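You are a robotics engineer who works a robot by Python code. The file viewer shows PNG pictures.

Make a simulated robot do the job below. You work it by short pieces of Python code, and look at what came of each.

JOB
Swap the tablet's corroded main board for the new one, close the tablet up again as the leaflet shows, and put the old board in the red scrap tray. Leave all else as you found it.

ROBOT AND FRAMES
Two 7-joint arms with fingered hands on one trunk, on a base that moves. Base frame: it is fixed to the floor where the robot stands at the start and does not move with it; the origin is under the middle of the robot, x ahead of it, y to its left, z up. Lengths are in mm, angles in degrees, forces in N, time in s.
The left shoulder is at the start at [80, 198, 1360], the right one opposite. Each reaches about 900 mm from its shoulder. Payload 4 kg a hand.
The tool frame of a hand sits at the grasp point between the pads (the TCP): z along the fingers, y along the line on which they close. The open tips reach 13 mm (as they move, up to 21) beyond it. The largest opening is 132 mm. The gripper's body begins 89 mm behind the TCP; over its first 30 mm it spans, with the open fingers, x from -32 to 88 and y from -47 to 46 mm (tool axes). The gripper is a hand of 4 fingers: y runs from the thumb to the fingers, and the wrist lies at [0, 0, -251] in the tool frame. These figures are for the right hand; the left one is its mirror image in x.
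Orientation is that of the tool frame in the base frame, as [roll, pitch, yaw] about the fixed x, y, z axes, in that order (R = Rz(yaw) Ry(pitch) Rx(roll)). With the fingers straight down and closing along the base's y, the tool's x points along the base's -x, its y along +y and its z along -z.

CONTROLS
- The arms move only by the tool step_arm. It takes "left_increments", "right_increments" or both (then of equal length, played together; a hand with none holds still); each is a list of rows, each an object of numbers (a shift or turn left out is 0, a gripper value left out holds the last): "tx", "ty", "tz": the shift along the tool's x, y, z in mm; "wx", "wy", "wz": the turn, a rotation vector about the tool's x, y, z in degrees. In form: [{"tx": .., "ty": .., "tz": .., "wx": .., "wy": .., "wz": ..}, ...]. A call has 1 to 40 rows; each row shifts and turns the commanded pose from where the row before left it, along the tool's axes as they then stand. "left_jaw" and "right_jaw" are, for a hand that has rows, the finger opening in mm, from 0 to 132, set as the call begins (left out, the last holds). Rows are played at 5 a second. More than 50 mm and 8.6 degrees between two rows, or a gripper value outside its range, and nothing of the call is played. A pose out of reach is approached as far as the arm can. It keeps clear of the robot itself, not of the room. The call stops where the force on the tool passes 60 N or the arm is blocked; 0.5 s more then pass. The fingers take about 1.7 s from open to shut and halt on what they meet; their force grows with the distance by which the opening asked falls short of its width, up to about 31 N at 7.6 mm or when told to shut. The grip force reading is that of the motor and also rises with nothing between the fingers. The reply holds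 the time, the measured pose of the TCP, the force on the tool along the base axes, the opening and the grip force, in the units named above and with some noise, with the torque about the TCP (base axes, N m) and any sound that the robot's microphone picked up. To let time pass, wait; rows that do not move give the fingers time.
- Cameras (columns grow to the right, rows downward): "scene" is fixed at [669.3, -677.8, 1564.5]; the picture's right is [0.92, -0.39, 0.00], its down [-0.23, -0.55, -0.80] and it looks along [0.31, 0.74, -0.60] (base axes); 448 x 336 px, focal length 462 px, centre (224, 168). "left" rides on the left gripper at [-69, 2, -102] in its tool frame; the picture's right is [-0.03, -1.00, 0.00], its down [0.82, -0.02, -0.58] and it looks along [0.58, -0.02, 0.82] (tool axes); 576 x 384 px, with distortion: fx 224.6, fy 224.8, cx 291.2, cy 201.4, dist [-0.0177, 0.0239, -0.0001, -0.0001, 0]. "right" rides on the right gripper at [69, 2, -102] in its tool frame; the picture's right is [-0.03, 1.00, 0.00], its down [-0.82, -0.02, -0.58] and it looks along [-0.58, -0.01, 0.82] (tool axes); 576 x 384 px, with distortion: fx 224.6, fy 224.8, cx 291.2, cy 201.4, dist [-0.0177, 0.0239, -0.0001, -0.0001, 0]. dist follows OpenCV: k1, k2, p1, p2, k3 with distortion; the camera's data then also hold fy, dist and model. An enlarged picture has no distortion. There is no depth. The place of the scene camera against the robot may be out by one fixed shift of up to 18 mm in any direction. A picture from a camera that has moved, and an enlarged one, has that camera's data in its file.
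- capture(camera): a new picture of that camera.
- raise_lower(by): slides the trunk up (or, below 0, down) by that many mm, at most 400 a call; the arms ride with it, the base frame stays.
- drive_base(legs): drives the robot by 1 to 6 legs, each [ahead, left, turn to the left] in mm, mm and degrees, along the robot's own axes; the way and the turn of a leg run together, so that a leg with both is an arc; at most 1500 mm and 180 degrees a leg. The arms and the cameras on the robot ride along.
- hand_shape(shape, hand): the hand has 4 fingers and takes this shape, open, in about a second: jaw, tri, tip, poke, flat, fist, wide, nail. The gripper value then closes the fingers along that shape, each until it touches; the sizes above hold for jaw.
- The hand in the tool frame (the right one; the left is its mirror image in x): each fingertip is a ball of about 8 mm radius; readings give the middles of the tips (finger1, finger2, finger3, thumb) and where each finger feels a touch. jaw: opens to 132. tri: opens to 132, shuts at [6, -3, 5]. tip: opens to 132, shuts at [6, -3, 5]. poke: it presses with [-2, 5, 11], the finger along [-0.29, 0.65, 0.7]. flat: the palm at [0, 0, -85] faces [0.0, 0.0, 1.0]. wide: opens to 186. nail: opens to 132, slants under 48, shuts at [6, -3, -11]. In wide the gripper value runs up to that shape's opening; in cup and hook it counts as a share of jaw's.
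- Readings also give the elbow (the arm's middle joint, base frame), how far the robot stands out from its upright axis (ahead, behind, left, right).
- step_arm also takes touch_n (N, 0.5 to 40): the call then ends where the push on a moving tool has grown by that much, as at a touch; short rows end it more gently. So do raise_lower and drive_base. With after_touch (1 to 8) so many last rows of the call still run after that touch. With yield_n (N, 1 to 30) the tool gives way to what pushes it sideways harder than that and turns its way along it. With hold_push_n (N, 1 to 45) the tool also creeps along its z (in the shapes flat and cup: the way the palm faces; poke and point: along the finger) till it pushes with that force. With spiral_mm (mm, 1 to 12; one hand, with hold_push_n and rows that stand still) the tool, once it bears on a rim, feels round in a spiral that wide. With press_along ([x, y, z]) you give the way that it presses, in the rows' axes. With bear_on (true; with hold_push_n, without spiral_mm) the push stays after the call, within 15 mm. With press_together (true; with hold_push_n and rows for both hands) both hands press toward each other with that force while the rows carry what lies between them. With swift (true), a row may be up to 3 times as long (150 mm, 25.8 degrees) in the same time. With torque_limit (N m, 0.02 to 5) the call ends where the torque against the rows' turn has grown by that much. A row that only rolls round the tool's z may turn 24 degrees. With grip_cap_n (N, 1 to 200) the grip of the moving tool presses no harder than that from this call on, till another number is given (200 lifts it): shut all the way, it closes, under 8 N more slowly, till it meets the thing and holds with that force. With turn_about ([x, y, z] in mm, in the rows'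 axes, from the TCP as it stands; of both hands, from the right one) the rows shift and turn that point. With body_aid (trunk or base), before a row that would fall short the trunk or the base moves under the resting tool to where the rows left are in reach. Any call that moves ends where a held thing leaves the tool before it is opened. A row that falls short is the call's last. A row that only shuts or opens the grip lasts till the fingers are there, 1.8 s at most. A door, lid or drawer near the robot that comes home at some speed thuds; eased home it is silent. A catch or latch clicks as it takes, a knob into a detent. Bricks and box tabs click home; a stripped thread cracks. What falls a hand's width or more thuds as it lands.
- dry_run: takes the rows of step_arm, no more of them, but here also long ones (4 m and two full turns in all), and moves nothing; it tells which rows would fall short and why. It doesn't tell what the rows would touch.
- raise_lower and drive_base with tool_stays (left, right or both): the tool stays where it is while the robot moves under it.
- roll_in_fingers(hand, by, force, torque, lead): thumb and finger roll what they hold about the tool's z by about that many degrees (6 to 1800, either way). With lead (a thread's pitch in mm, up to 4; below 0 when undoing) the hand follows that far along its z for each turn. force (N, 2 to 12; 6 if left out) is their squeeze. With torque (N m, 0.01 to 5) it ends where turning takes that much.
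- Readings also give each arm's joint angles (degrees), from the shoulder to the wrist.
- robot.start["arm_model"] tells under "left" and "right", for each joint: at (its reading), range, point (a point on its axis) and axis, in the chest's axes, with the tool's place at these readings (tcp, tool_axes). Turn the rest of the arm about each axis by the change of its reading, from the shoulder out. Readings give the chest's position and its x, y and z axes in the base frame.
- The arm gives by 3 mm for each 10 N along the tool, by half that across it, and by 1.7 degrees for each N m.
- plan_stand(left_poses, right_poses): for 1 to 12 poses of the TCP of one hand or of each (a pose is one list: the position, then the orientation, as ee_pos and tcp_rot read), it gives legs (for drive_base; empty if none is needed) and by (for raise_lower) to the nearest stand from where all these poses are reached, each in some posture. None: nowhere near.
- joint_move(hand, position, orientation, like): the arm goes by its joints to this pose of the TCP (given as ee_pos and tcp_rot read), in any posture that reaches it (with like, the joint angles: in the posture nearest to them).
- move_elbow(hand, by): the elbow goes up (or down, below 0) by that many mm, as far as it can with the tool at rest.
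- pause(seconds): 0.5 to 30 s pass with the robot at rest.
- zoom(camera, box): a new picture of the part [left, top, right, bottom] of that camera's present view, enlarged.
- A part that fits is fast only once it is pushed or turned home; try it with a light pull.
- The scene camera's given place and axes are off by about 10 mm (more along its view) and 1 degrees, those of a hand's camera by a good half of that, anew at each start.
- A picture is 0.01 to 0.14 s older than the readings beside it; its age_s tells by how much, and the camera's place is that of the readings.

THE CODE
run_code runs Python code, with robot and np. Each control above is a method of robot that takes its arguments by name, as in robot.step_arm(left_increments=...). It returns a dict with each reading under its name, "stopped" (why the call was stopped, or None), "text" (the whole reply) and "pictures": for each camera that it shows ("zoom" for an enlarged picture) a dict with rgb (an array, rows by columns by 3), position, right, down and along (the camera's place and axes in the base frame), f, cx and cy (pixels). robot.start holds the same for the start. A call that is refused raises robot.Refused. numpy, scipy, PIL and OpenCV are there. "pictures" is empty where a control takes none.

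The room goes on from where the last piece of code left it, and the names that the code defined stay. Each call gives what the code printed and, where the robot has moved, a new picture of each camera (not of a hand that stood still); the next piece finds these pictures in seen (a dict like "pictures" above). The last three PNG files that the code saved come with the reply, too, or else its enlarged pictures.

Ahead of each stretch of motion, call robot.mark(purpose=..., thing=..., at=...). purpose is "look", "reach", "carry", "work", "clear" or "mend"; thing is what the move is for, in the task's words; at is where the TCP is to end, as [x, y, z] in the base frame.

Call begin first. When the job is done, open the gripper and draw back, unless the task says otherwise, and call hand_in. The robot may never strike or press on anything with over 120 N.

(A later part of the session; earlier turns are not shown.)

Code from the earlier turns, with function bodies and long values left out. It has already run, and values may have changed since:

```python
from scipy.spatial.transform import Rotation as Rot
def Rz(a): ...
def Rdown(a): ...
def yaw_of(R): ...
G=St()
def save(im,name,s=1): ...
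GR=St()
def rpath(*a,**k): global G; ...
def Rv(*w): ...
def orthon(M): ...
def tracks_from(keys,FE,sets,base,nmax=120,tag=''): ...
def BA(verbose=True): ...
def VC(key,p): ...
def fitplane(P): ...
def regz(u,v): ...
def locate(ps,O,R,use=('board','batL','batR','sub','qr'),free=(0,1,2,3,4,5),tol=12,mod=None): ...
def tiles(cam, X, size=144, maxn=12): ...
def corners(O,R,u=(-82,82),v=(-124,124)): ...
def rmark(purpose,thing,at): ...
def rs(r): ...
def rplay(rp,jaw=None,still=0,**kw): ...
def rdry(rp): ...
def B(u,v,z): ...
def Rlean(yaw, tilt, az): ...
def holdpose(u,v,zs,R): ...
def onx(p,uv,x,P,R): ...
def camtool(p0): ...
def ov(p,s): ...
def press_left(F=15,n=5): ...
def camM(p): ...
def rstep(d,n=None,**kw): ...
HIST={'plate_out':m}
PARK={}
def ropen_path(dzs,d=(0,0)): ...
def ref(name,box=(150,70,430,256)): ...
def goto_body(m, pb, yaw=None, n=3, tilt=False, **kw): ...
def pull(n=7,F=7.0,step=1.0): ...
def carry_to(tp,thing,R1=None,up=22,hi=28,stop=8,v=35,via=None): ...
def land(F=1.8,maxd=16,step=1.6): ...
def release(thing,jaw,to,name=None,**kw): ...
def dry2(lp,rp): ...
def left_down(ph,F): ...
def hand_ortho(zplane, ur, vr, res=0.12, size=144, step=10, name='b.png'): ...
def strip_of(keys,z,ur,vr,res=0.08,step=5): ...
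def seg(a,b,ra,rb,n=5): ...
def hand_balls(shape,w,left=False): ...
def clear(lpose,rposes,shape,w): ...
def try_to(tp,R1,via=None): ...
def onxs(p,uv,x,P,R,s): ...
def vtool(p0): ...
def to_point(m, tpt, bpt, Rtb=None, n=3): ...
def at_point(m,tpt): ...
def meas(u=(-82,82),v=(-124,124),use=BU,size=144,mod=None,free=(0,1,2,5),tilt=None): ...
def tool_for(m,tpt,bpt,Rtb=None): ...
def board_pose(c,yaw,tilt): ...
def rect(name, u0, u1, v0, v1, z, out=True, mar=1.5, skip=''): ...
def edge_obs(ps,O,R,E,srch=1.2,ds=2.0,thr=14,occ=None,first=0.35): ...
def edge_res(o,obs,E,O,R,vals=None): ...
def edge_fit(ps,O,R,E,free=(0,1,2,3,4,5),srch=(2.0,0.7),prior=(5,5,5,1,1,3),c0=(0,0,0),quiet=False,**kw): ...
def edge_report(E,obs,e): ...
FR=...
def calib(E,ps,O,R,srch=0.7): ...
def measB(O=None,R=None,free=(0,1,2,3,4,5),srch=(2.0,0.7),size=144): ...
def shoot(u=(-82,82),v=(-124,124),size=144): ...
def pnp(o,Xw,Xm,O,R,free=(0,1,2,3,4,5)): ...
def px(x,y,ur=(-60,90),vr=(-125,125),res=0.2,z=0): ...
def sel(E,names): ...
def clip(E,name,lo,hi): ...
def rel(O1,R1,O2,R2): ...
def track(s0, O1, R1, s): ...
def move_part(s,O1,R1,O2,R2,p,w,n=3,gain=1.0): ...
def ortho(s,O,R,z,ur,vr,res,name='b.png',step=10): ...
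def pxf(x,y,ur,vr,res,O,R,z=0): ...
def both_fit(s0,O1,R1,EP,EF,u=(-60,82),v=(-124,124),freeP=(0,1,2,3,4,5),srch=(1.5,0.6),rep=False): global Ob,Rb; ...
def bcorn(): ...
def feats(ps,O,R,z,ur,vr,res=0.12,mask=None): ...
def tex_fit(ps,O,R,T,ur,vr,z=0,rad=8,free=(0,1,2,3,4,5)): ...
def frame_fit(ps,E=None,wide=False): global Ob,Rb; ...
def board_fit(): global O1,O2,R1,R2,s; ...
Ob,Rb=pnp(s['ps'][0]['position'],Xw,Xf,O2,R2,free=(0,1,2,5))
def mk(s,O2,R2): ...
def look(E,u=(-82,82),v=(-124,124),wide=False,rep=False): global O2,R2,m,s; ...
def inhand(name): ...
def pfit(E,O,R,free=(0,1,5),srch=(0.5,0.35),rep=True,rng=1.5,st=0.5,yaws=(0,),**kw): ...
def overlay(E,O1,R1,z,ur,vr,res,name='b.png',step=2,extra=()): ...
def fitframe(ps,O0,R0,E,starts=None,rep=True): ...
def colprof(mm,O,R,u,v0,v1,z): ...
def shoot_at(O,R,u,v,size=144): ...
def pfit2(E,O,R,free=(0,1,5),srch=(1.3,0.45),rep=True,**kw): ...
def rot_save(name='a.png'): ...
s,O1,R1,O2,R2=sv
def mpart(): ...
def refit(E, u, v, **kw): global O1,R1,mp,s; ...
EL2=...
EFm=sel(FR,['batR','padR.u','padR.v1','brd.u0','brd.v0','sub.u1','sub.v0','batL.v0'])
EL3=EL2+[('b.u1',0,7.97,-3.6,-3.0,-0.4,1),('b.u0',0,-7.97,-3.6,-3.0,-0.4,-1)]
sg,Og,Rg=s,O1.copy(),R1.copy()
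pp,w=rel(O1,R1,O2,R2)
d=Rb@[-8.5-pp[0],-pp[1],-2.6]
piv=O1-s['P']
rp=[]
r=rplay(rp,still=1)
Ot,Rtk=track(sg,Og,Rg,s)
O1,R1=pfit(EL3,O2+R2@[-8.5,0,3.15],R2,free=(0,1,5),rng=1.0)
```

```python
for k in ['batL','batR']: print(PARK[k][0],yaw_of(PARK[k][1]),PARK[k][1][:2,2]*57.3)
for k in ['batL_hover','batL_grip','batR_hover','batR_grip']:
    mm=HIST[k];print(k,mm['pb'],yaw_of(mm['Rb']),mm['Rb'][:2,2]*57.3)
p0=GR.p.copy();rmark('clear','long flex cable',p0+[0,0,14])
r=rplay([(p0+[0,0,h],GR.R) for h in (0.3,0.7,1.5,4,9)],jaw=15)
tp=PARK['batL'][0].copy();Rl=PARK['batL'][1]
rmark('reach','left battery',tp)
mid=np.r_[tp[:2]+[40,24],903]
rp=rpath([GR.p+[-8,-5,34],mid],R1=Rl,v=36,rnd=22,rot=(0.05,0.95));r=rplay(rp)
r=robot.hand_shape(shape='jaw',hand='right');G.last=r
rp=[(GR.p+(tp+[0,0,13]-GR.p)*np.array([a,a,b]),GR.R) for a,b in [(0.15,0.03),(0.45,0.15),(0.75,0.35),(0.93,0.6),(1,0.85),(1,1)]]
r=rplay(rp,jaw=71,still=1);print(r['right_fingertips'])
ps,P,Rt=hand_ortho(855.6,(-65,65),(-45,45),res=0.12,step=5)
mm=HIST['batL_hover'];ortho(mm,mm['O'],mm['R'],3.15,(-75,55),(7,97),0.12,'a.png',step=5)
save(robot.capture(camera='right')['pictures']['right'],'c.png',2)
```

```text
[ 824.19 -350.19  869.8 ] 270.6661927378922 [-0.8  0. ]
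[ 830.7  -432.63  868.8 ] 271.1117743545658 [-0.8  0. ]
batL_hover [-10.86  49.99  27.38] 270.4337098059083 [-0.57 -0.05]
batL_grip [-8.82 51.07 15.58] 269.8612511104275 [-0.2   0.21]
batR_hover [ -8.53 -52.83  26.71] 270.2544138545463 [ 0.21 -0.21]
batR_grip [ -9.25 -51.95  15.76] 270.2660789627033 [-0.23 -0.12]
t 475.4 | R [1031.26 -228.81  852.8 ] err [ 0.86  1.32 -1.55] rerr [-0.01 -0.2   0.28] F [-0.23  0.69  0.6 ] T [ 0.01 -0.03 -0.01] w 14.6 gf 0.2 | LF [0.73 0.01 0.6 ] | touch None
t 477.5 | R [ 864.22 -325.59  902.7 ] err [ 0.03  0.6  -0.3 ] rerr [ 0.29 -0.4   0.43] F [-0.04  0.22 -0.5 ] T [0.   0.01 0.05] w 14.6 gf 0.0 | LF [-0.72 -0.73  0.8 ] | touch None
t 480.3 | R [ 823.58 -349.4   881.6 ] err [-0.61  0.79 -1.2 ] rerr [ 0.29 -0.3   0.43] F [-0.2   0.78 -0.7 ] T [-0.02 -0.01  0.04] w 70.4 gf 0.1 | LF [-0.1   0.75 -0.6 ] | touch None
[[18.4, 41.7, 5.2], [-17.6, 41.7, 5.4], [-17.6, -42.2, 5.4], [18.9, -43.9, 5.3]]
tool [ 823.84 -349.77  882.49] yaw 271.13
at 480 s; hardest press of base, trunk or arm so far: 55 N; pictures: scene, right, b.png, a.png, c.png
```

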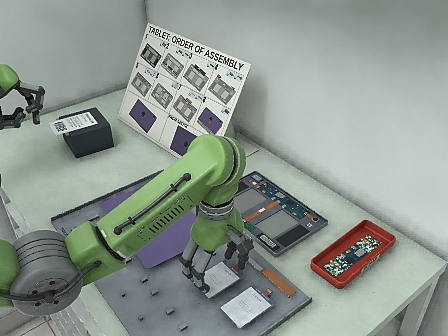

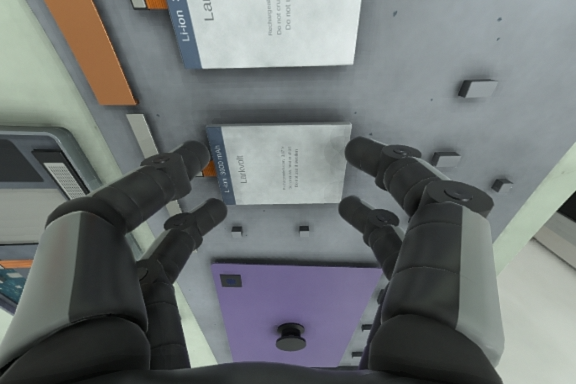

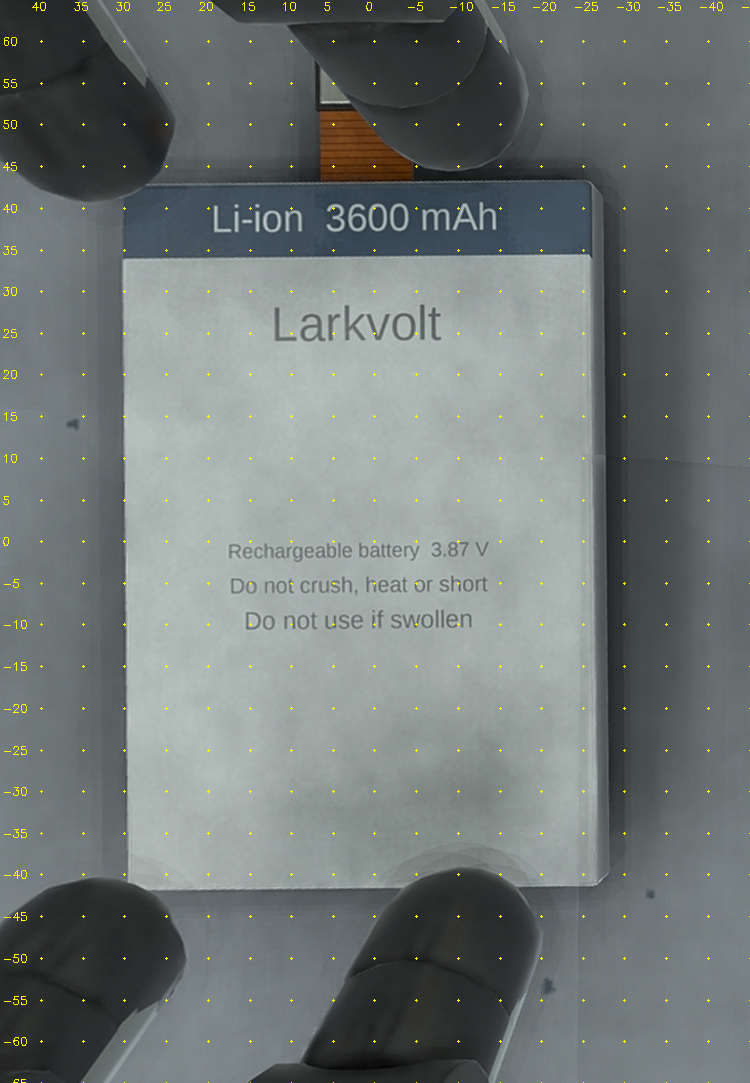

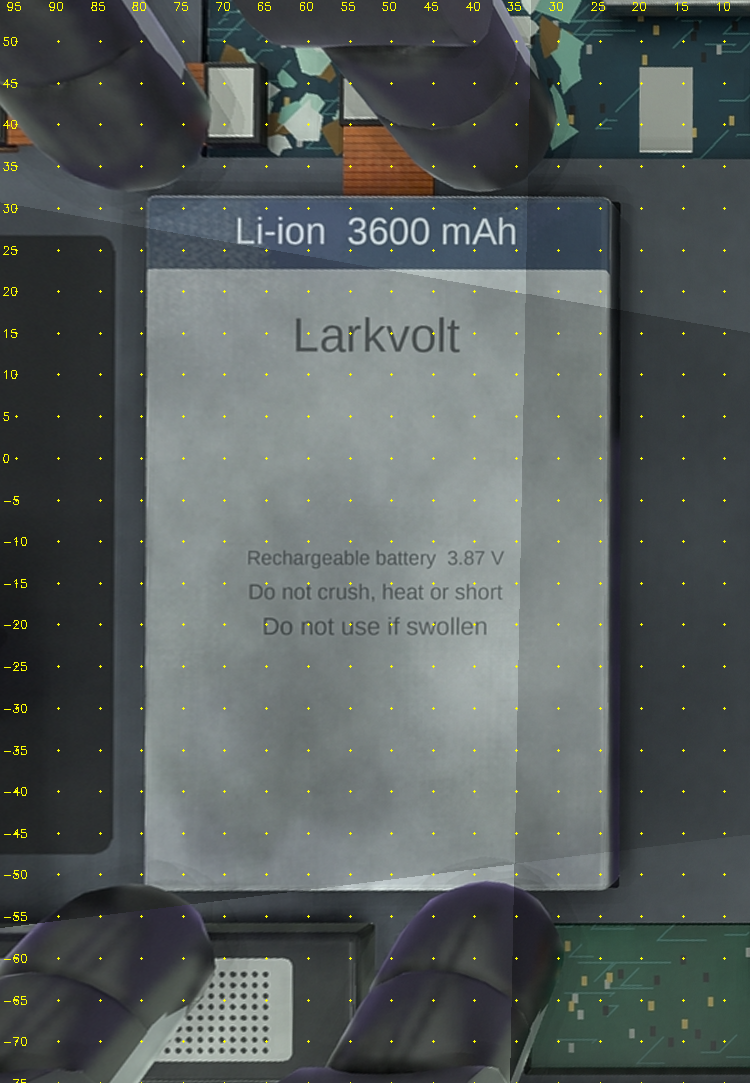

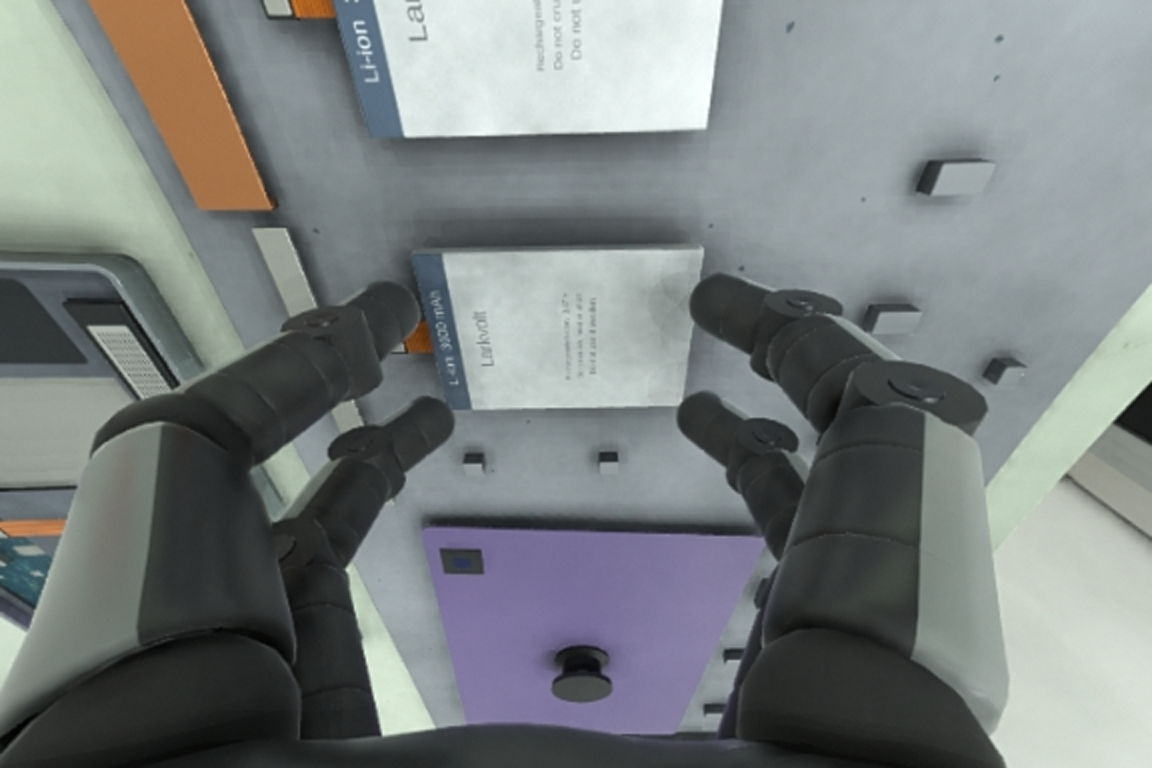

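```python
mm=HIST['batL_hover'];Ef=sel(FR,['batR.u','batR.v1','brd.u0','sub.u1','sub.v1','padL.v0','padL.u1'])
mm['Oe'],mm['Re']=fitframe(mm['ps'],mm['O'],mm['R'],Ef);print(mm['Re'].T@(mm['P']-mm['Oe']))
Os=mm['Oe']+mm['Re']@[-10,52,3.15]
EA=[('u0',0,-42,-4,14,0,-1),('u1',0,42,6,14,0,1),('u1b',0,42,-26,-22,0,1),('v1',1,27.9,-34,32,0,1),('st',0,33.4,-25,25,0,-1),('v0t',1,-27.7,-34,32,0,1),('v0s',1,-27.7,34.5,40,0,1)]
s0=dict(ps=ps,P=P,Rt=Rt)
Oa,Ra,obs,e=edge_fit(mm['ps'],Os,mm['Re'],EA,free=(0,1,2,5),srch=(1.0,0.45),ds=0.8,thr=6);edge_report(EA,obs,e);rel(Oa,Ra,mm['Oe'],mm['Re'])
s=mm;O2,R2=mm['Oe'],mm['Re'];overlay(EA,Os,R2,3.15,(-58,38),(18,86),0.085,'a.png',step=5);rot_save()
s=s0;O2,R2=np.r_[P[:2],855.6],np.eye(3)
O1,R1=pfit2(EA,O2+[0.8,1.6,0.8],Rz(0.45),free=(0,1,2,3,4,5),srch=(1.0,0.45));mp=mpart();print(mp['pb'],yaw_of(mp['Rb']),mp['Rb'][:2,2]*57.3)
overlay(EA,O1,R1,0,(-48,48),(-34,34),0.085,'b.png',step=5);rot_save('b.png')
```

```text
inl 159 165
batR.u0:-0.03(3) batR.u1:+0.08(3) batR.v1:+0.00(41) brd.u0:-0.01(41) padL.u1:+0.03(13) padL.v0:-0.00(36) sub.u1:-0.01(26) sub.v1:+0.28(2)
[-10.84  49.98  27.93]
edges n 276 inl 202 med 0.030 [1026.16 -190.96  847.71] [-0.13 -0.09  0.42]
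u0:+0.35(23) u1:+0.26(11) u1b:+0.20(6) v1:+0.00(83) st:-0.01(63) v0t:-0.03(83) v0s:+0.01(7)
part in body [-10.32  52.06   2.86] rot [ 0.   -0.    0.07]
part inl 244 276
u0:-0.00(23) u1:+0.35(11) u1b:+0.32(6) v1:-0.00(83) st:-0.00(63) v0t:+0.01(83) v0s:-0.04(7)
part in body [0.69 1.37 0.66] rot [0.63 0.34 0.8 ]
[-0.86 -1.07 26.24] 270.3359744622394 [-0.31 -0.55]
at 480 s; hardest press of base, trunk or arm so far: 55 N; pictures: a.png, b.png
```

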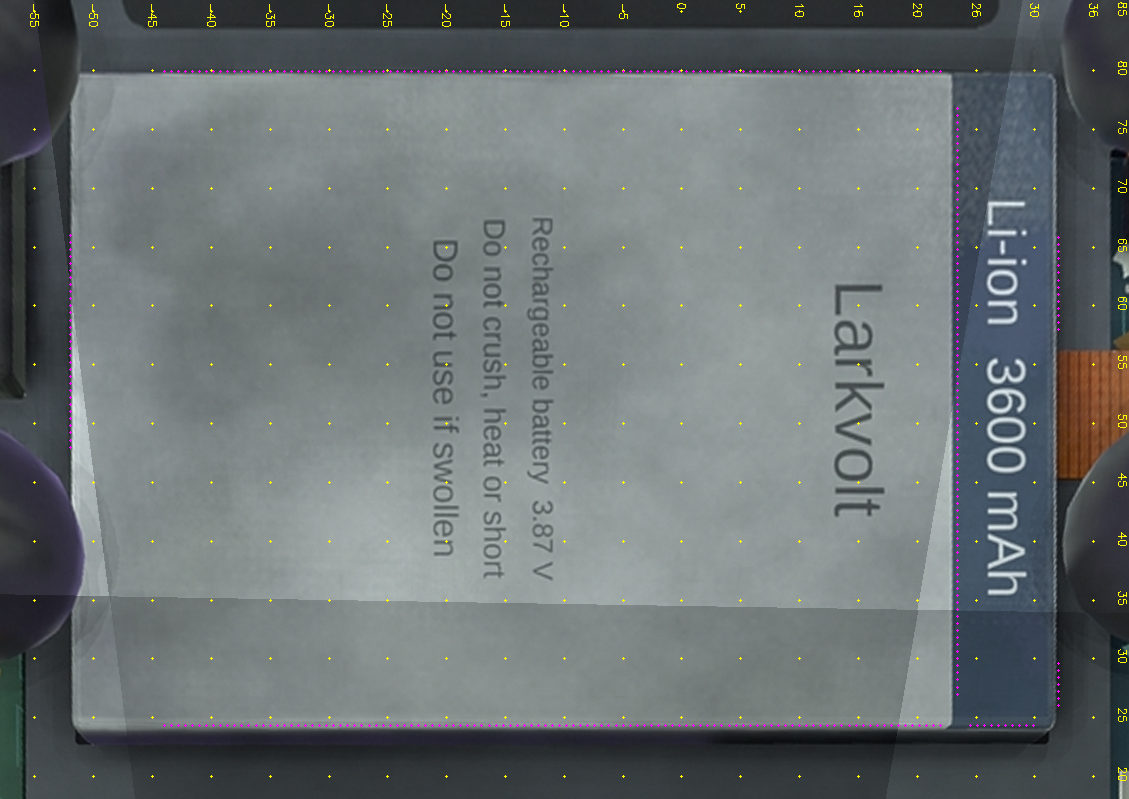

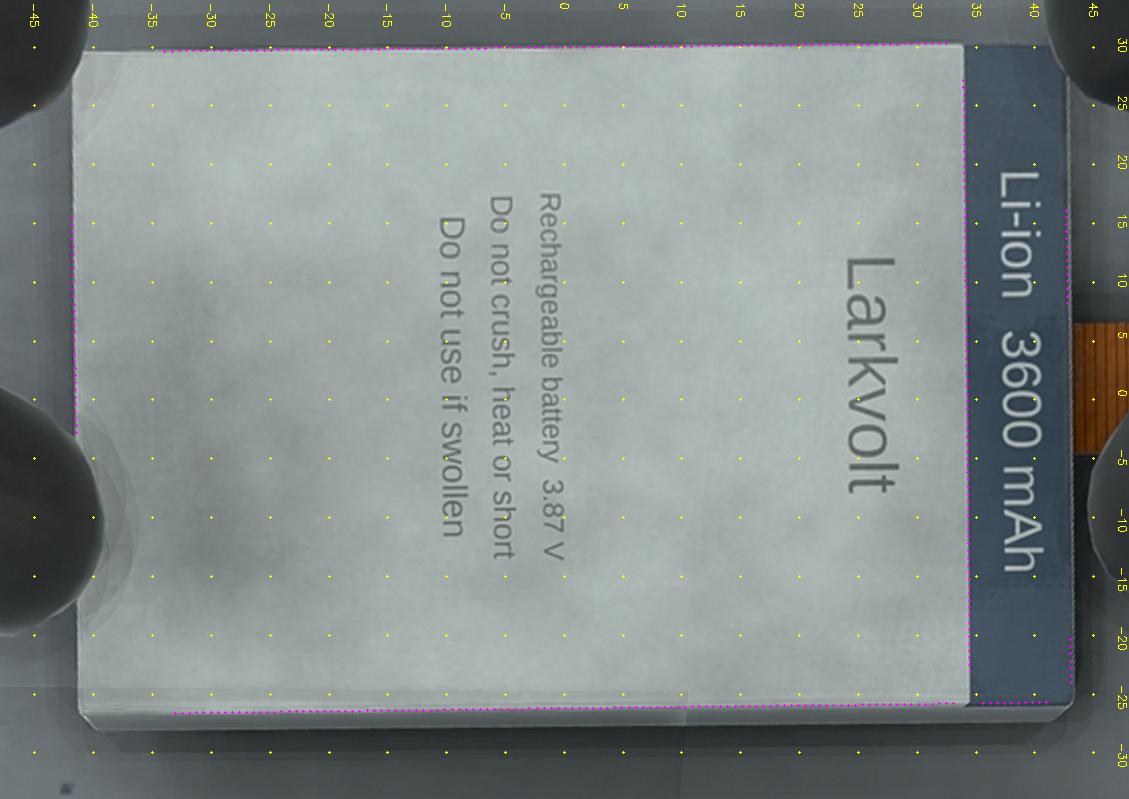

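```python
EA=calib(EA,mm['ps'],mm['Oe']+mm['Re']@[-10,52,3.0],mm['Re'],srch=0.6)
O1,R1=pfit2(EA,O1,Rz(0.45),free=(0,1,2,5),srch=(0.6,0.4))
EA=EA+calib([('v0b',1,-28,-34,34,-4.7,-1)],s['ps'],O1,R1,srch=0.8)
mp=mpart();print(mp['pb'],yaw_of(mp['Rb']),mp['Rb'][:2,2]*57.3)
tp=to_point(mp,[0,0,0],(0.3,-0.5,13.2),Rdown(270),n=1)[0];d=tp[0]-GR.p;print(d)
w=Rot.from_matrix(tp[1]@GR.R.T).as_rotvec()
rp=[(GR.p+[d[0]*a,d[1]*a,d[2]*b],Rot.from_rotvec(w*a).as_matrix()@GR.R) for a,b in [(0.5,0.1),(0.9,0.35),(1,0.6),(1,0.8),(1,0.93),(1,1)]]
r=rplay(rp,jaw=75,still=1);print(r['right_fingertips'])
s=shoot_at(O1,R1,(-48,48),(-32,32));O1,R1=pfit2(EA,O1,R1,free=(0,1,2,5),srch=(1.5,0.45));mp=mpart();print(mp['pb'],yaw_of(mp['Rb']),mp['Rb'][:2,2]*57.3)
overlay(EA,O1,R1,0,(-48,48),(-34,34),0.085,'b.png',step=5);rot_save('b.png')
```

```text
u0 -42.00->-41.94 sd 0.01; u1 42.00->41.87 sd 0.01; u1b 42.00->41.86 sd 0.01; v1 27.90->27.87 sd 0.02; st 33.40->33.02 sd 0.01; v0t -27.70->-27.73 sd 0.13; v0s -27.70->-27.63 sd 0.02; 
part inl 243 276
u0:-0.01(23) u1:+0.02(11) u1b:-0.01(6) v1:-0.00(83) st:+0.00(63) v0t:+0.03(83) v0s:-0.06(7)
part in body [0.76 1.05 1.45] rot [0.   0.   0.58]
v0b -28.00->-27.85 sd 0.02; 
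[-0.77 -1.04 25.44] 270.54968516395877 [-0.65  0.08]
[  1.07   0.55 -12.24]
t 481.8 | R [ 824.63 -348.97  870.3 ] err [-0.62  0.67 -0.26] rerr [-0.13  0.15  0.48] F [0.67 0.54 0.6 ] T [ 0.    0.   -0.03] w 74.5 gf 0.0 | LF [ 0.6  -0.06  0.6 ] | touch None
[[17.7, 44.3, 5.9], [-18.3, 44.2, 5.1], [-17.5, -45.0, 5.6], [19.2, -45.1, 5.4]]
part inl 322 362
u0:+0.00(23) u1:+0.01(11) u1b:-0.01(6) v1:-0.00(83) st:+0.00(63) v0t:+0.07(83) v0s:-0.30(7) v0b:-0.01(86)
part in body [1.74 0.78 0.06] rot [0.   0.   0.56]
[ 0.75 -0.14 13.82] 270.06753652455586 [-0.3  -0.17]
at 482 s; hardest press of base, trunk or arm so far: 55 N; pictures: scene, right, b.png
```

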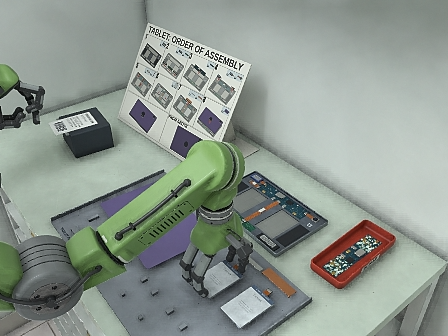

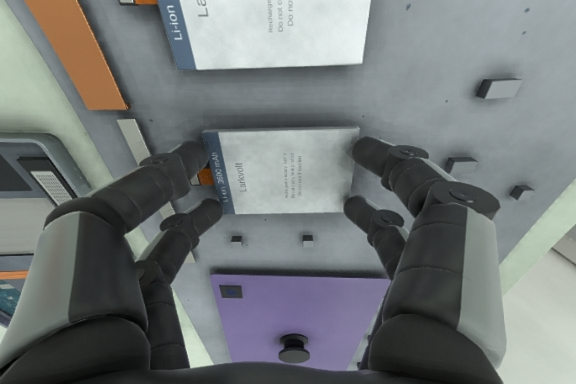

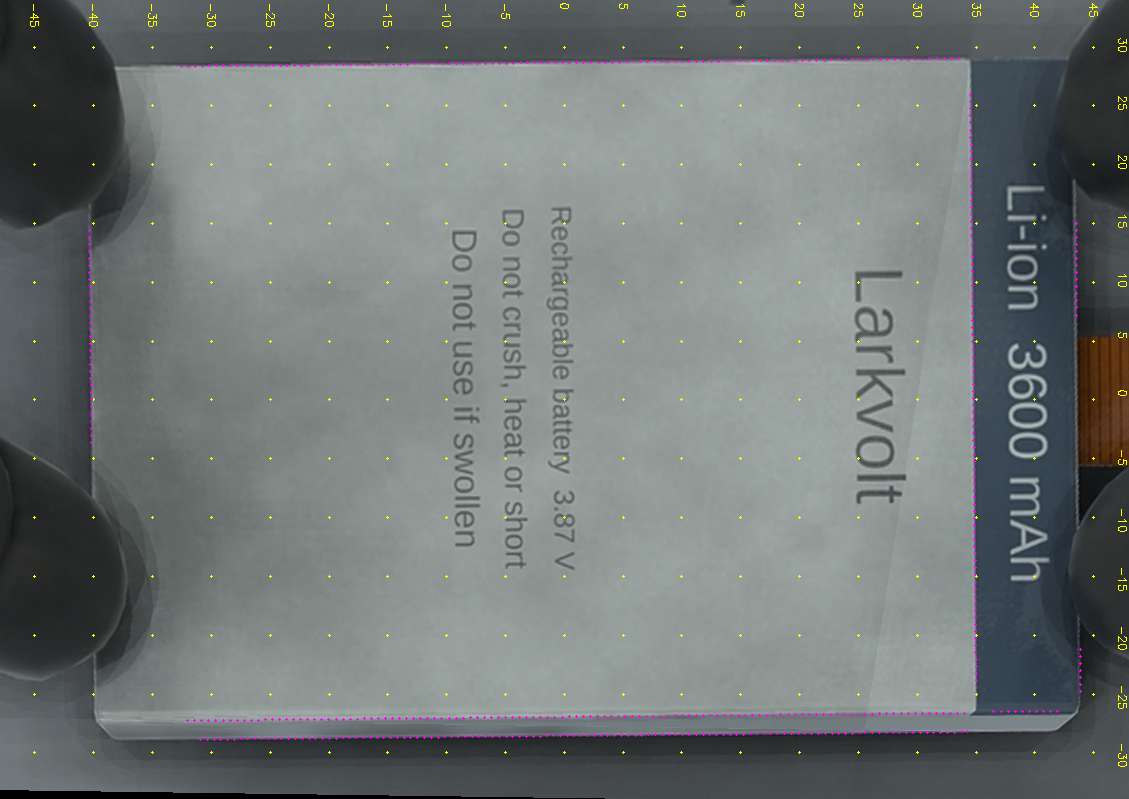

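```python
r=rplay([(GR.p+[0,0,-0.9],GR.R),(GR.p+[0,0,-1.7],GR.R)],still=1)
r=rplay([],jaw=45,still=5,grip_cap_n=16);print(r['right_fingertips'])
EA2=[e for e in EA if e[0] not in ('v0t','v0s')]
s=shoot_at(O1,R1,(-48,48),(-32,32));O1,R1=pfit2(EA2,O1,R1,free=(0,1,2,3,4,5),srch=(1.5,0.45));mp=mpart();print(mp['pb'],yaw_of(mp['Rb']),mp['Rb'][:2,2]*57.3)
```

```text
t 482.5 | R [ 826.54 -349.6   869.1 ] err [1.28 0.04 0.24] rerr [-0.03  0.15  0.48] F [0.42 0.4  2.8 ] T [0.02 0.04 0.  ] w 74.4 gf 0.1 | LF [ 0.77  0.51 -0.3 ] | touch [[18.8, 43.7, 12.0], [-18.3, 44.1, 11.9], None, None]
t 483.7 | R [ 825.84 -350.23  870.  ] err [ 0.58 -0.59  1.14] rerr [-0.13  0.05  0.48] F [-0.93  0.07  4.38] T [0.01 0.02 0.  ] w 63.6 gf 16.1 | LF [-0.01  0.03  0.13] | touch [[18.3, 41.5, 13.7], [-19.2, 39.6, 14.8], [-17.2, -43.2, 13.8], [19.3, -43.0, 13.2]]
[[17.8, 40.6, 4.7], [-17.9, 40.1, 4.7], [-17.9, -42.8, 5.1], [18.9, -39.0, 4.7]]
part inl 190 206
u0:+0.00(22) u1b:+0.04(1) v1:+0.00(83) st:-0.04(14) v0b:-0.00(86)
part in body [ 2.58  2.14 -2.16] rot [ 4.1  -0.06  0.78]
[ 0.34 -1.75 16.82] 269.81491374675574 [-0.25 -4.18]
at 484 s; hardest press of base, trunk or arm so far: 55 N; pictures: scene, right, 2327_zoom.png, 2328_zoom.png, 2329_zoom.png
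```

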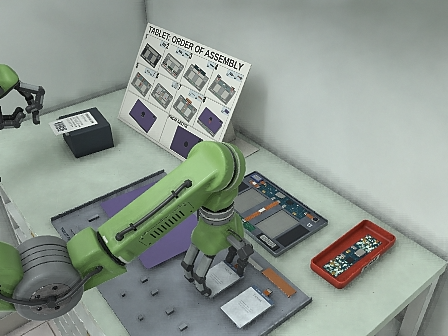

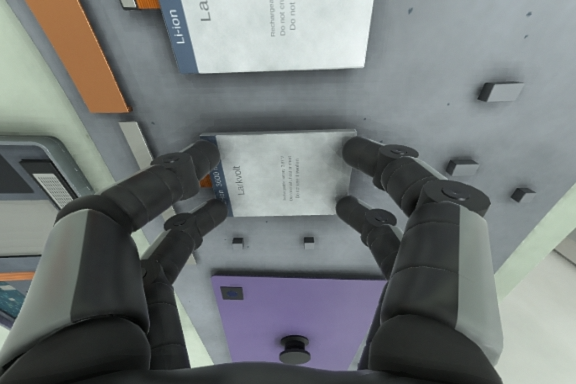

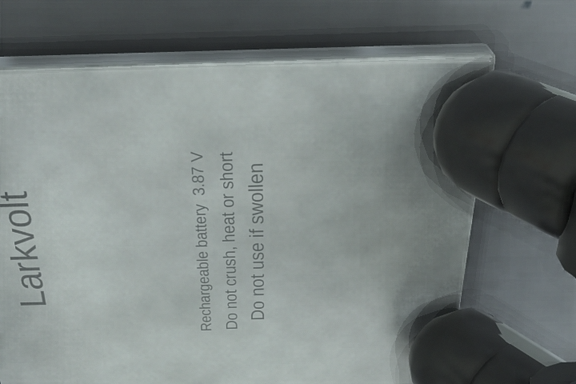

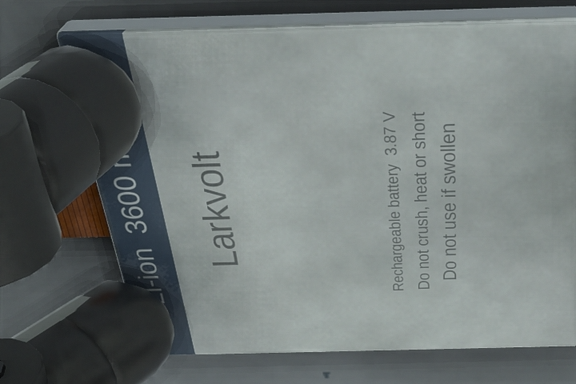

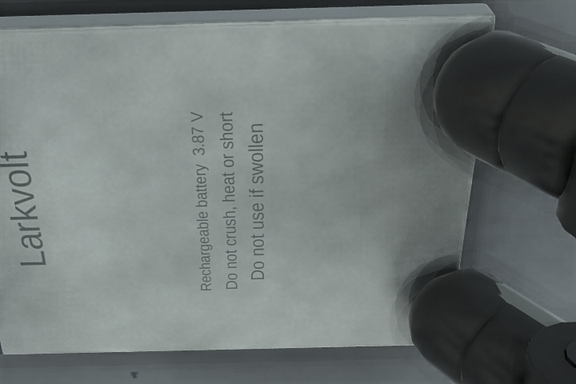

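```python
Oh=np.r_[s0['P'][:2],855.6]+[0.76,1.05,1.45];Rh=Rz(0.58)
pt,d=feats(s0['ps'],Oh,Rh,0,(-20,41),(-26,26),res=0.1);keep=(pt[:,0]>-16);AT=(pt[keep],d[keep]);print(keep.sum())
EA3=[('u0',0,-41.94,-4,8,0,-1),('v1',1,27.87,-30,30,0,1),('st',0,33.02,-2,14,0,-1),('stb',0,33.02,-26.5,-23,0,-1),('u1b',0,41.86,-26.5,-24.5,0,1),('u0b',0,-41.94,-26.5,-24.5,0,-1),('v0b',1,-27.85,-34,34,-4.7,-1)]
def batfit(O,R,rad=4):
    global O1,R1,mp
    O,R=tex_fit(s['ps'],O,R,AT,(-22,44),(-29,29),rad=rad);O,R=tex_fit(s['ps'],O,R,AT,(-20,42),(-27,27),rad=1.5);print('tex',end=' ');rel(O,R,O2,R2)
    O1,R1=pfit2(EA3,O,R,free=(0,1,2,3,4,5),srch=(0.45,0.35),prior=(1,1,0.5,0.3,0.3,1));mp=mpart();print('tool in part',mp['pb'],'%.2f'%yaw_of(mp['Rb']),mp['Rb'][:2,2]*57.3)
batfit(O2+[2.5,0.8,0.5],Rz(0.6))
sg,Og,Rg=s,O1.copy(),R1.copy()
tp=move_part(s,O1,R1,Ob,Rb,(-10.5,52,10.5),(0,0,0),n=1)[0]
rp=rpath([GR.p+[0,0,22],tp[0]+[0,0,16],tp[0]],R1=tp[1],v=30,rnd=12,rot=(0.1,0.9));print(len(rp),np.array([p for p,_ in rp]))
```

```text
958
tex n 486 406 med 0.008
tex n 471 426 med 0.008
tex part in body [3.54 0.72 1.5 ] rot [ 0.08 -0.07  0.83]
part inl 208 208
u0:-0.01(16) v1:+0.00(76) st:+0.01(21) stb:-0.01(5) u1b:-0.02(2) u0b:+0.01(2) v0b:+0.00(86)
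part in body [3.56 0.73 1.48] rot [ 0.05 -0.08  0.78]
tool in part [-0.64 -1.51 13.02] 269.81 [-0.25 -0.13]
tool step [202.99 152.85  -0.82] [-0.05  0.08 -0.67]
13 [[ 825.26 -349.64  873.78]
 [ 827.36 -348.06  887.89]
 [ 846.36 -333.75  890.16]
 [ 868.8  -316.85  889.4 ]
 [ 891.24 -299.96  888.65]
 [ 913.68 -283.06  887.89]
 [ 936.12 -266.16  887.14]
 [ 958.56 -249.26  886.39]
 [ 981.01 -232.37  885.63]
 [1003.45 -215.47  884.88]
 [1022.98 -200.76  884.13]
 [1028.25 -196.79  872.96]
 [1028.25 -196.79  868.04]]
at 484 s; hardest press of base, trunk or arm so far: 55 N; pictures: none, as the robot has not moved
```

```python
rmark('carry','left battery',tp[0]-[0,0,7.5])
r=rplay(rp,still=1);print(r['right_fingertips'])
EFL=sel(FR,['batR.u','batR.v1','brd.u0','sub.u1','padL.u1','padL.u0','padL.v1'])
EFL=[e for e in EFL if e[0] not in ('brd.u0','sub.u1')]+[('brd.u0',0,37.7,-40,-8,0,-1),('brd.u0',0,37.7,8,26,0,-1),('brd.u1',0,74.3,-40,25,0,1)]+[e[:3]+(a,b)+e[5:] for e in FR if e[0]=='sub.u1' for a,b in [(e[3],-8),(8,26)]]
m=look(EFL,(-82,82),(-60,124),wide=True,rep=True)
Ot,Rtk=track(sg,Og,Rg,s);rel(Ot,Rtk,O2,R2);batfit(Ot,Rtk)
overlay(EA3,O1,R1,0,(-75,78),(-20,118),0.13,'a.png',step=10,extra=[(EFL,O2,R2,(0,255,255))]);rot_save()
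```

```text
t 486.9 | R [1029.24 -195.67  867.4 ] err [ 0.99  1.12 -0.64] rerr [ 0.01 -0.24  0.05] F [ 0.27 -0.9  -1.3 ] T [-0.02  0.01  0.02] w 63.4 gf 15.6 | LF [ 1.53 -0.11  0.  ] | touch [[18.0, 41.8, 13.7], [-19.7, 41.9, 13.6], [-18.7, -42.4, 14.4], [18.6, -42.5, 12.4]]
[[18.3, 41.8, 4.9], [-17.5, 41.2, 4.8], [-18.6, -41.4, 5.5], [18.9, -39.0, 4.7]]
frame n 170 inl 153 med 0.016 [1040.43 -250.23  845.21] [0.07 0.   0.09]
batR.u1:+0.05(2) batR.v1:+0.00(41) padL.u0:-0.16(13) padL.u1:+0.01(13) padL.v1:-0.00(36) brd.u0:-0.03(10) brd.u0:-0.03(10) brd.u1:+0.01(27) sub.u1:+0.01(8) sub.u1:+0.02(10)
tool in body [-10.07  53.05  22.23] yaw 269.39 [-0.14 -0.31]
part in body [-9.39 54.51  9.21] rot [-0.18 -0.11 -0.42]
tex n 465 409 med 0.008
tex n 469 425 med 0.009
tex part in body [-9.73 54.43  8.92] rot [-0.29 -0.13 -0.39]
part inl 186 205
u0:-0.01(16) v1:-0.00(76) st:+0.01(21) stb:-0.04(5) u1b:-0.03(2) u0b:-0.00(2) v0b:-0.00(83)
part in body [-9.7  54.45  8.9 ] rot [-0.38 -0.05 -0.36]
tool in part [-0.35 -1.49 13.32] 269.75 [-0.18  0.07]
at 487 s; hardest press of base, trunk or arm so far: 55 N; pictures: scene, right, a.png
```

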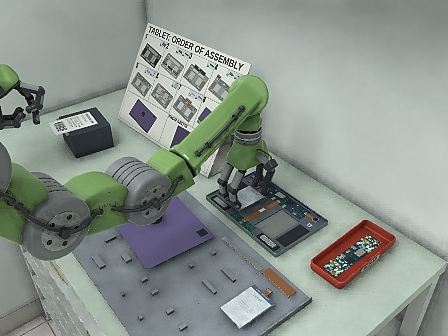

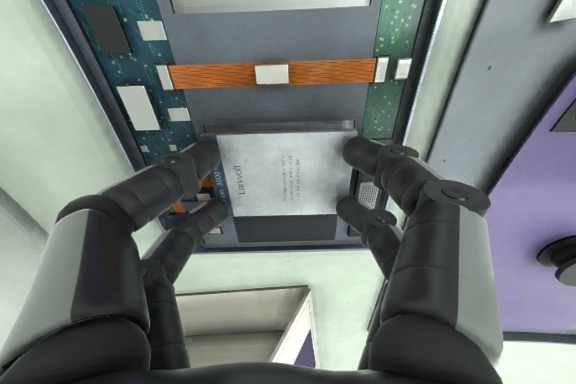

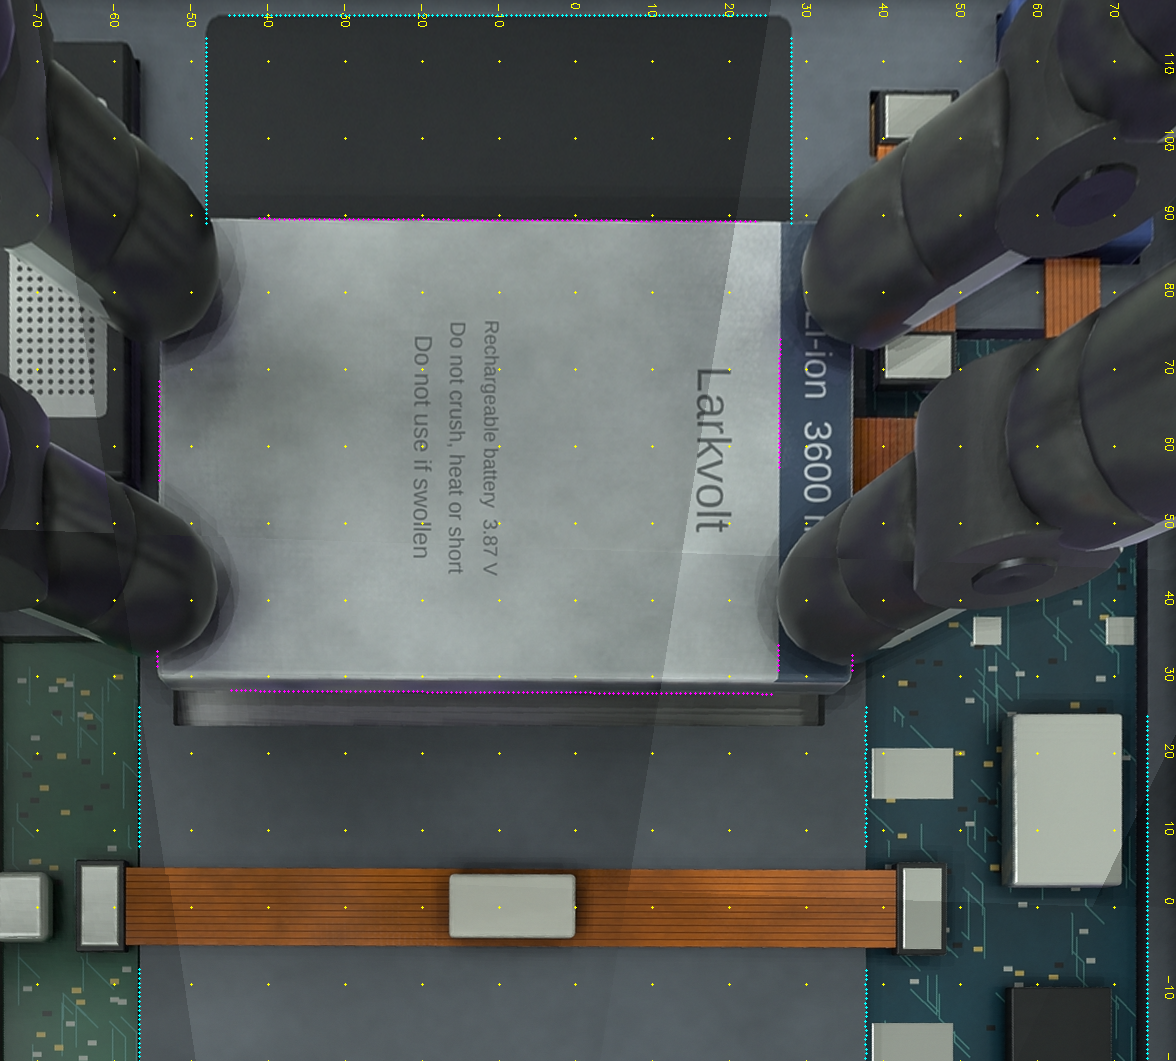

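```python
def batstep(p,w=(0,0,0),n=4,E=None,v=(-60,124)):
    global sg,Og,Rg,m,r
    sg,Og,Rg=s,O1.copy(),R1.copy()
    r=rplay(move_part(s,O1,R1,O2,R2,p,w,n=n),still=1);print(r['right_fingertips'])
    m=look(E,(-82,82),v)
    Ot,Rtk=track(sg,Og,Rg,s);batfit(Ot,Rtk)
batstep((-10,52,5.9),E=EFL)
overlay(EA3,O1,R1,0,(-58,40),(16,40),0.07,'a.png',step=2);rot_save()
```

```text
tool step [-0.28 -2.54 -3.01] [0.38 0.05 0.36]
t 488.1 | R [1028.53 -199.    863.1 ] err [ 0.55  0.33 -1.93] rerr [-0.06 -0.28  0.19] F [-0.49  0.86 -0.4 ] T [-0.02  0.05 -0.02] w 63.0 gf 16.0 | LF [-0.19  0.05  0.5 ] | touch [[18.7, 41.6, 14.2], [-18.9, 41.2, 13.7], [-18.0, -41.9, 13.5], [19.1, -42.2, 12.4]]
[[18.3, 41.8, 4.9], [-17.5, 41.2, 4.8], [-18.6, -41.4, 5.5], [18.9, -39.0, 4.7]]
frame n 175 inl 159 med 0.018 [1039.74 -250.22  845.13] [ 0.03 -0.08  0.11]
tool in body [-10.46  49.93  18.17] yaw 269.88 [-0.04  0.06]
tex n 497 430 med 0.009
tex n 495 444 med 0.008
tex part in body [-10.1   51.42   4.86] rot [ 0.1  -0.2   0.08]
part inl 171 201
u0:+0.00(16) v1:-0.00(76) st:+0.02(21) stb:-0.07(5) u1b:-0.01(2) u0b:-0.24(3) v0b:+0.01(78)
part in body [-9.99 51.17  4.81] rot [0.69 0.25 0.43]
tool in part [-0.54 -1.08 13.37] 269.45 [ 0.2  -0.62]
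at 488 s; hardest press of base, trunk or arm so far: 55 N; pictures: scene, right, a.png
```

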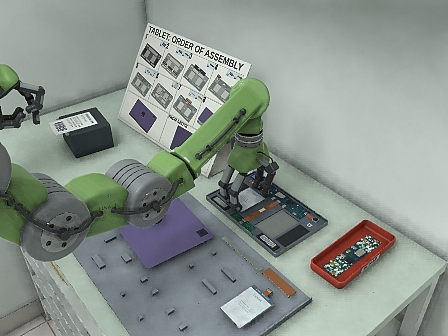

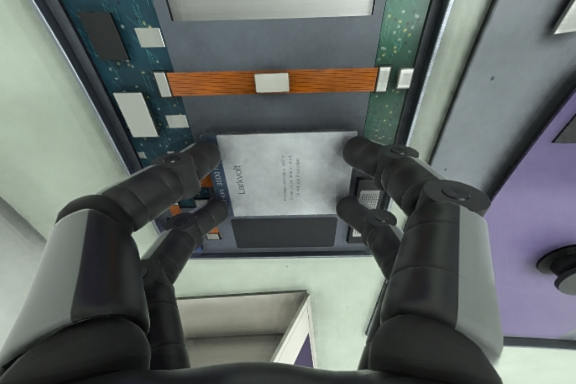

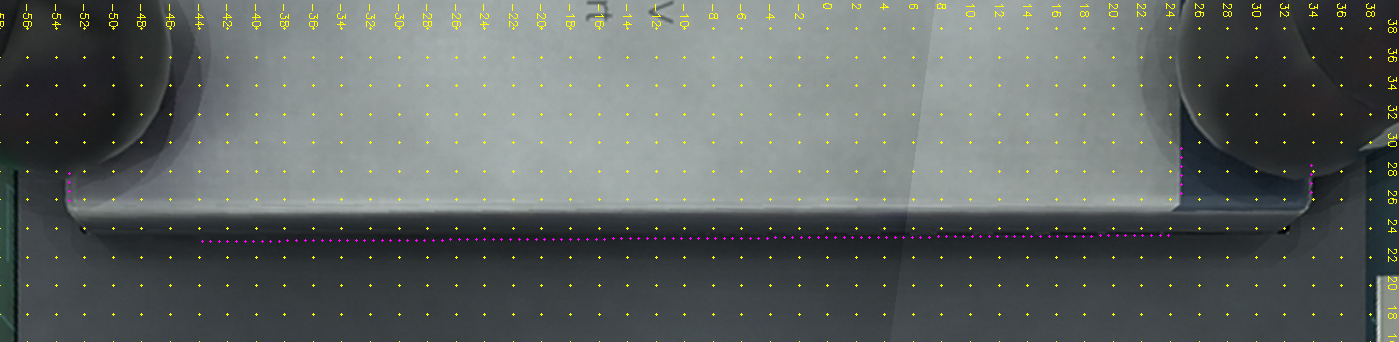

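```python
EA3=[e for e in EA3 if e[0]!='v0b']
d=Rb@[0.05,0.6,-1.5]
sg,Og,Rg=s,O1.copy(),R1.copy()
r=rplay([(GR.p+d*[a,a,b],GR.R) for a,b in [(0.7,0),(1,0.1),(1,0.5),(1,1)]],still=1);print(r['right_fingertips'])
m=look(EFL,(-82,82),(-60,124));Ot,Rtk=track(sg,Og,Rg,s);batfit(Ot,Rtk)
overlay(EA3,O1,R1,0,(-58,40),(16,40),0.07,'a.png',step=2);rot_save()
```

```text
t 489.4 | R [1029.06 -198.21  861.9 ] err [ 1.04  0.51 -1.63] rerr [-0.06 -0.28  0.29] F [ 0.06 -1.26 -0.6 ] T [-0.03 -0.01 -0.02] w 63.4 gf 16.3 | LF [-1.11 -0.63  0.1 ] | touch [[17.1, 41.8, 14.4], [-18.9, 42.0, 14.6], [-18.6, -41.5, 14.1], [18.4, -41.5, 12.8]]
[[18.3, 41.8, 4.9], [-17.5, 41.2, 4.8], [-18.6, -41.4, 5.5], [18.9, -39.0, 4.7]]
frame n 129 inl 129 med 0.017 [1041.18 -249.43  845.69] [ 0.2  -0.14  0.18]
tool in body [-10.5   51.56  16.3 ] yaw 269.86 [-0.09 -0.09]
tex n 468 397 med 0.008
tex n 471 412 med 0.009
tex part in body [-10.15  53.02   2.94] rot [-0.05 -0.21  0.07]
part inl 122 122
u0:-0.00(16) v1:+0.00(76) st:+0.00(21) stb:+0.00(5) u1b:-0.00(2) u0b:+0.00(2)
part in body [-10.13  52.97   2.92] rot [-0.04 -0.18  0.04]
tool in part [-0.32 -1.42 13.38] 269.82 [-0.27 -0.05]
at 489 s; hardest press of base, trunk or arm so far: 55 N; pictures: scene, a.png
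```

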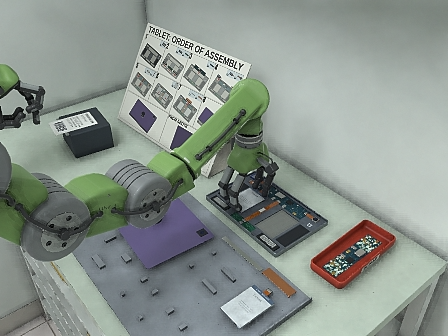

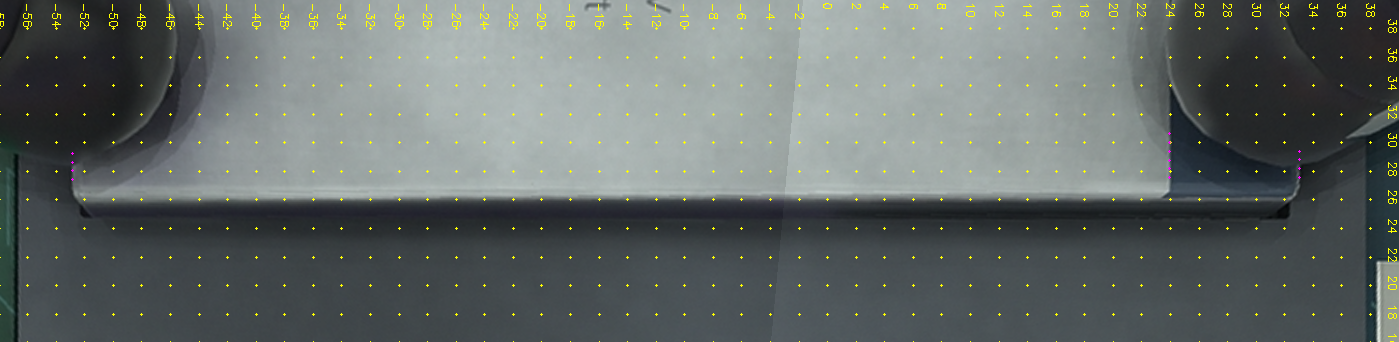

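```python
rmark('work','left battery',GR.p+[0,0,-1])
r=rplay([(GR.p+[0,0,-0.8*i],GR.R) for i in range(1,7)],touch_n=10);print(r['right_fingertips'])
m=look(EFL,(-82,82),(-60,124),wide=True,rep=True);batfit(O2+R2@[-10,52,3],R2)
```

```text
t 490.8 | R [1029.11 -198.02  861.7 ] err [1.09 0.71 2.97] rerr [-0.16 -0.18  0.29] F [ 0.76 -1.77  7.6 ] T [-0.02  0.3   0.01] w 63.4 gf 16.4 | LF [ 0.16  0.58 -0.7 ] | touch [[18.7, 41.3, 14.7], [-18.9, 42.0, 14.2], [-17.7, -41.3, 13.2], [19.4, -43.6, 13.1]]
   ! heard: snap
[[18.3, 41.8, 4.9], [-17.5, 41.2, 4.8], [-18.6, -41.4, 5.5], [18.9, -39.0, 4.7]]
frame n 172 inl 149 med 0.020 [1041.09 -248.33  845.73] [ 0.09 -0.11  0.17]
batR.u0:-0.06(1) batR.u1:+0.07(2) batR.v1:+0.01(40) padL.u0:-0.12(13) padL.u1:+0.02(13) padL.v1:+0.01(36) brd.u0:-0.02(11) brd.u0:-0.03(10) brd.u1:+0.01(27) sub.u1:+0.01(9) sub.u1:+0.02(10)
tool in body [-10.27  50.57  16.1 ] yaw 269.90 [-0.17 -0.01]
tex n 470 413 med 0.008
tex n 482 442 med 0.008
tex part in body [-9.91 52.05  2.76] rot [-0.04  0.02  0.11]
part inl 122 122
u0:+0.00(16) v1:-0.00(76) st:+0.00(21) stb:+0.01(5) u1b:-0.01(2) u0b:-0.00(2)
part in body [-9.9  51.98  2.78] rot [-0.04  0.04  0.07]
tool in part [-0.39 -1.41 13.32] 269.83 [-0.13  0.03]
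at 491 s; hardest press of base, trunk or arm so far: 55 N; pictures: scene, 2387_zoom.png, 2388_zoom.png, 2389_zoom.png
```

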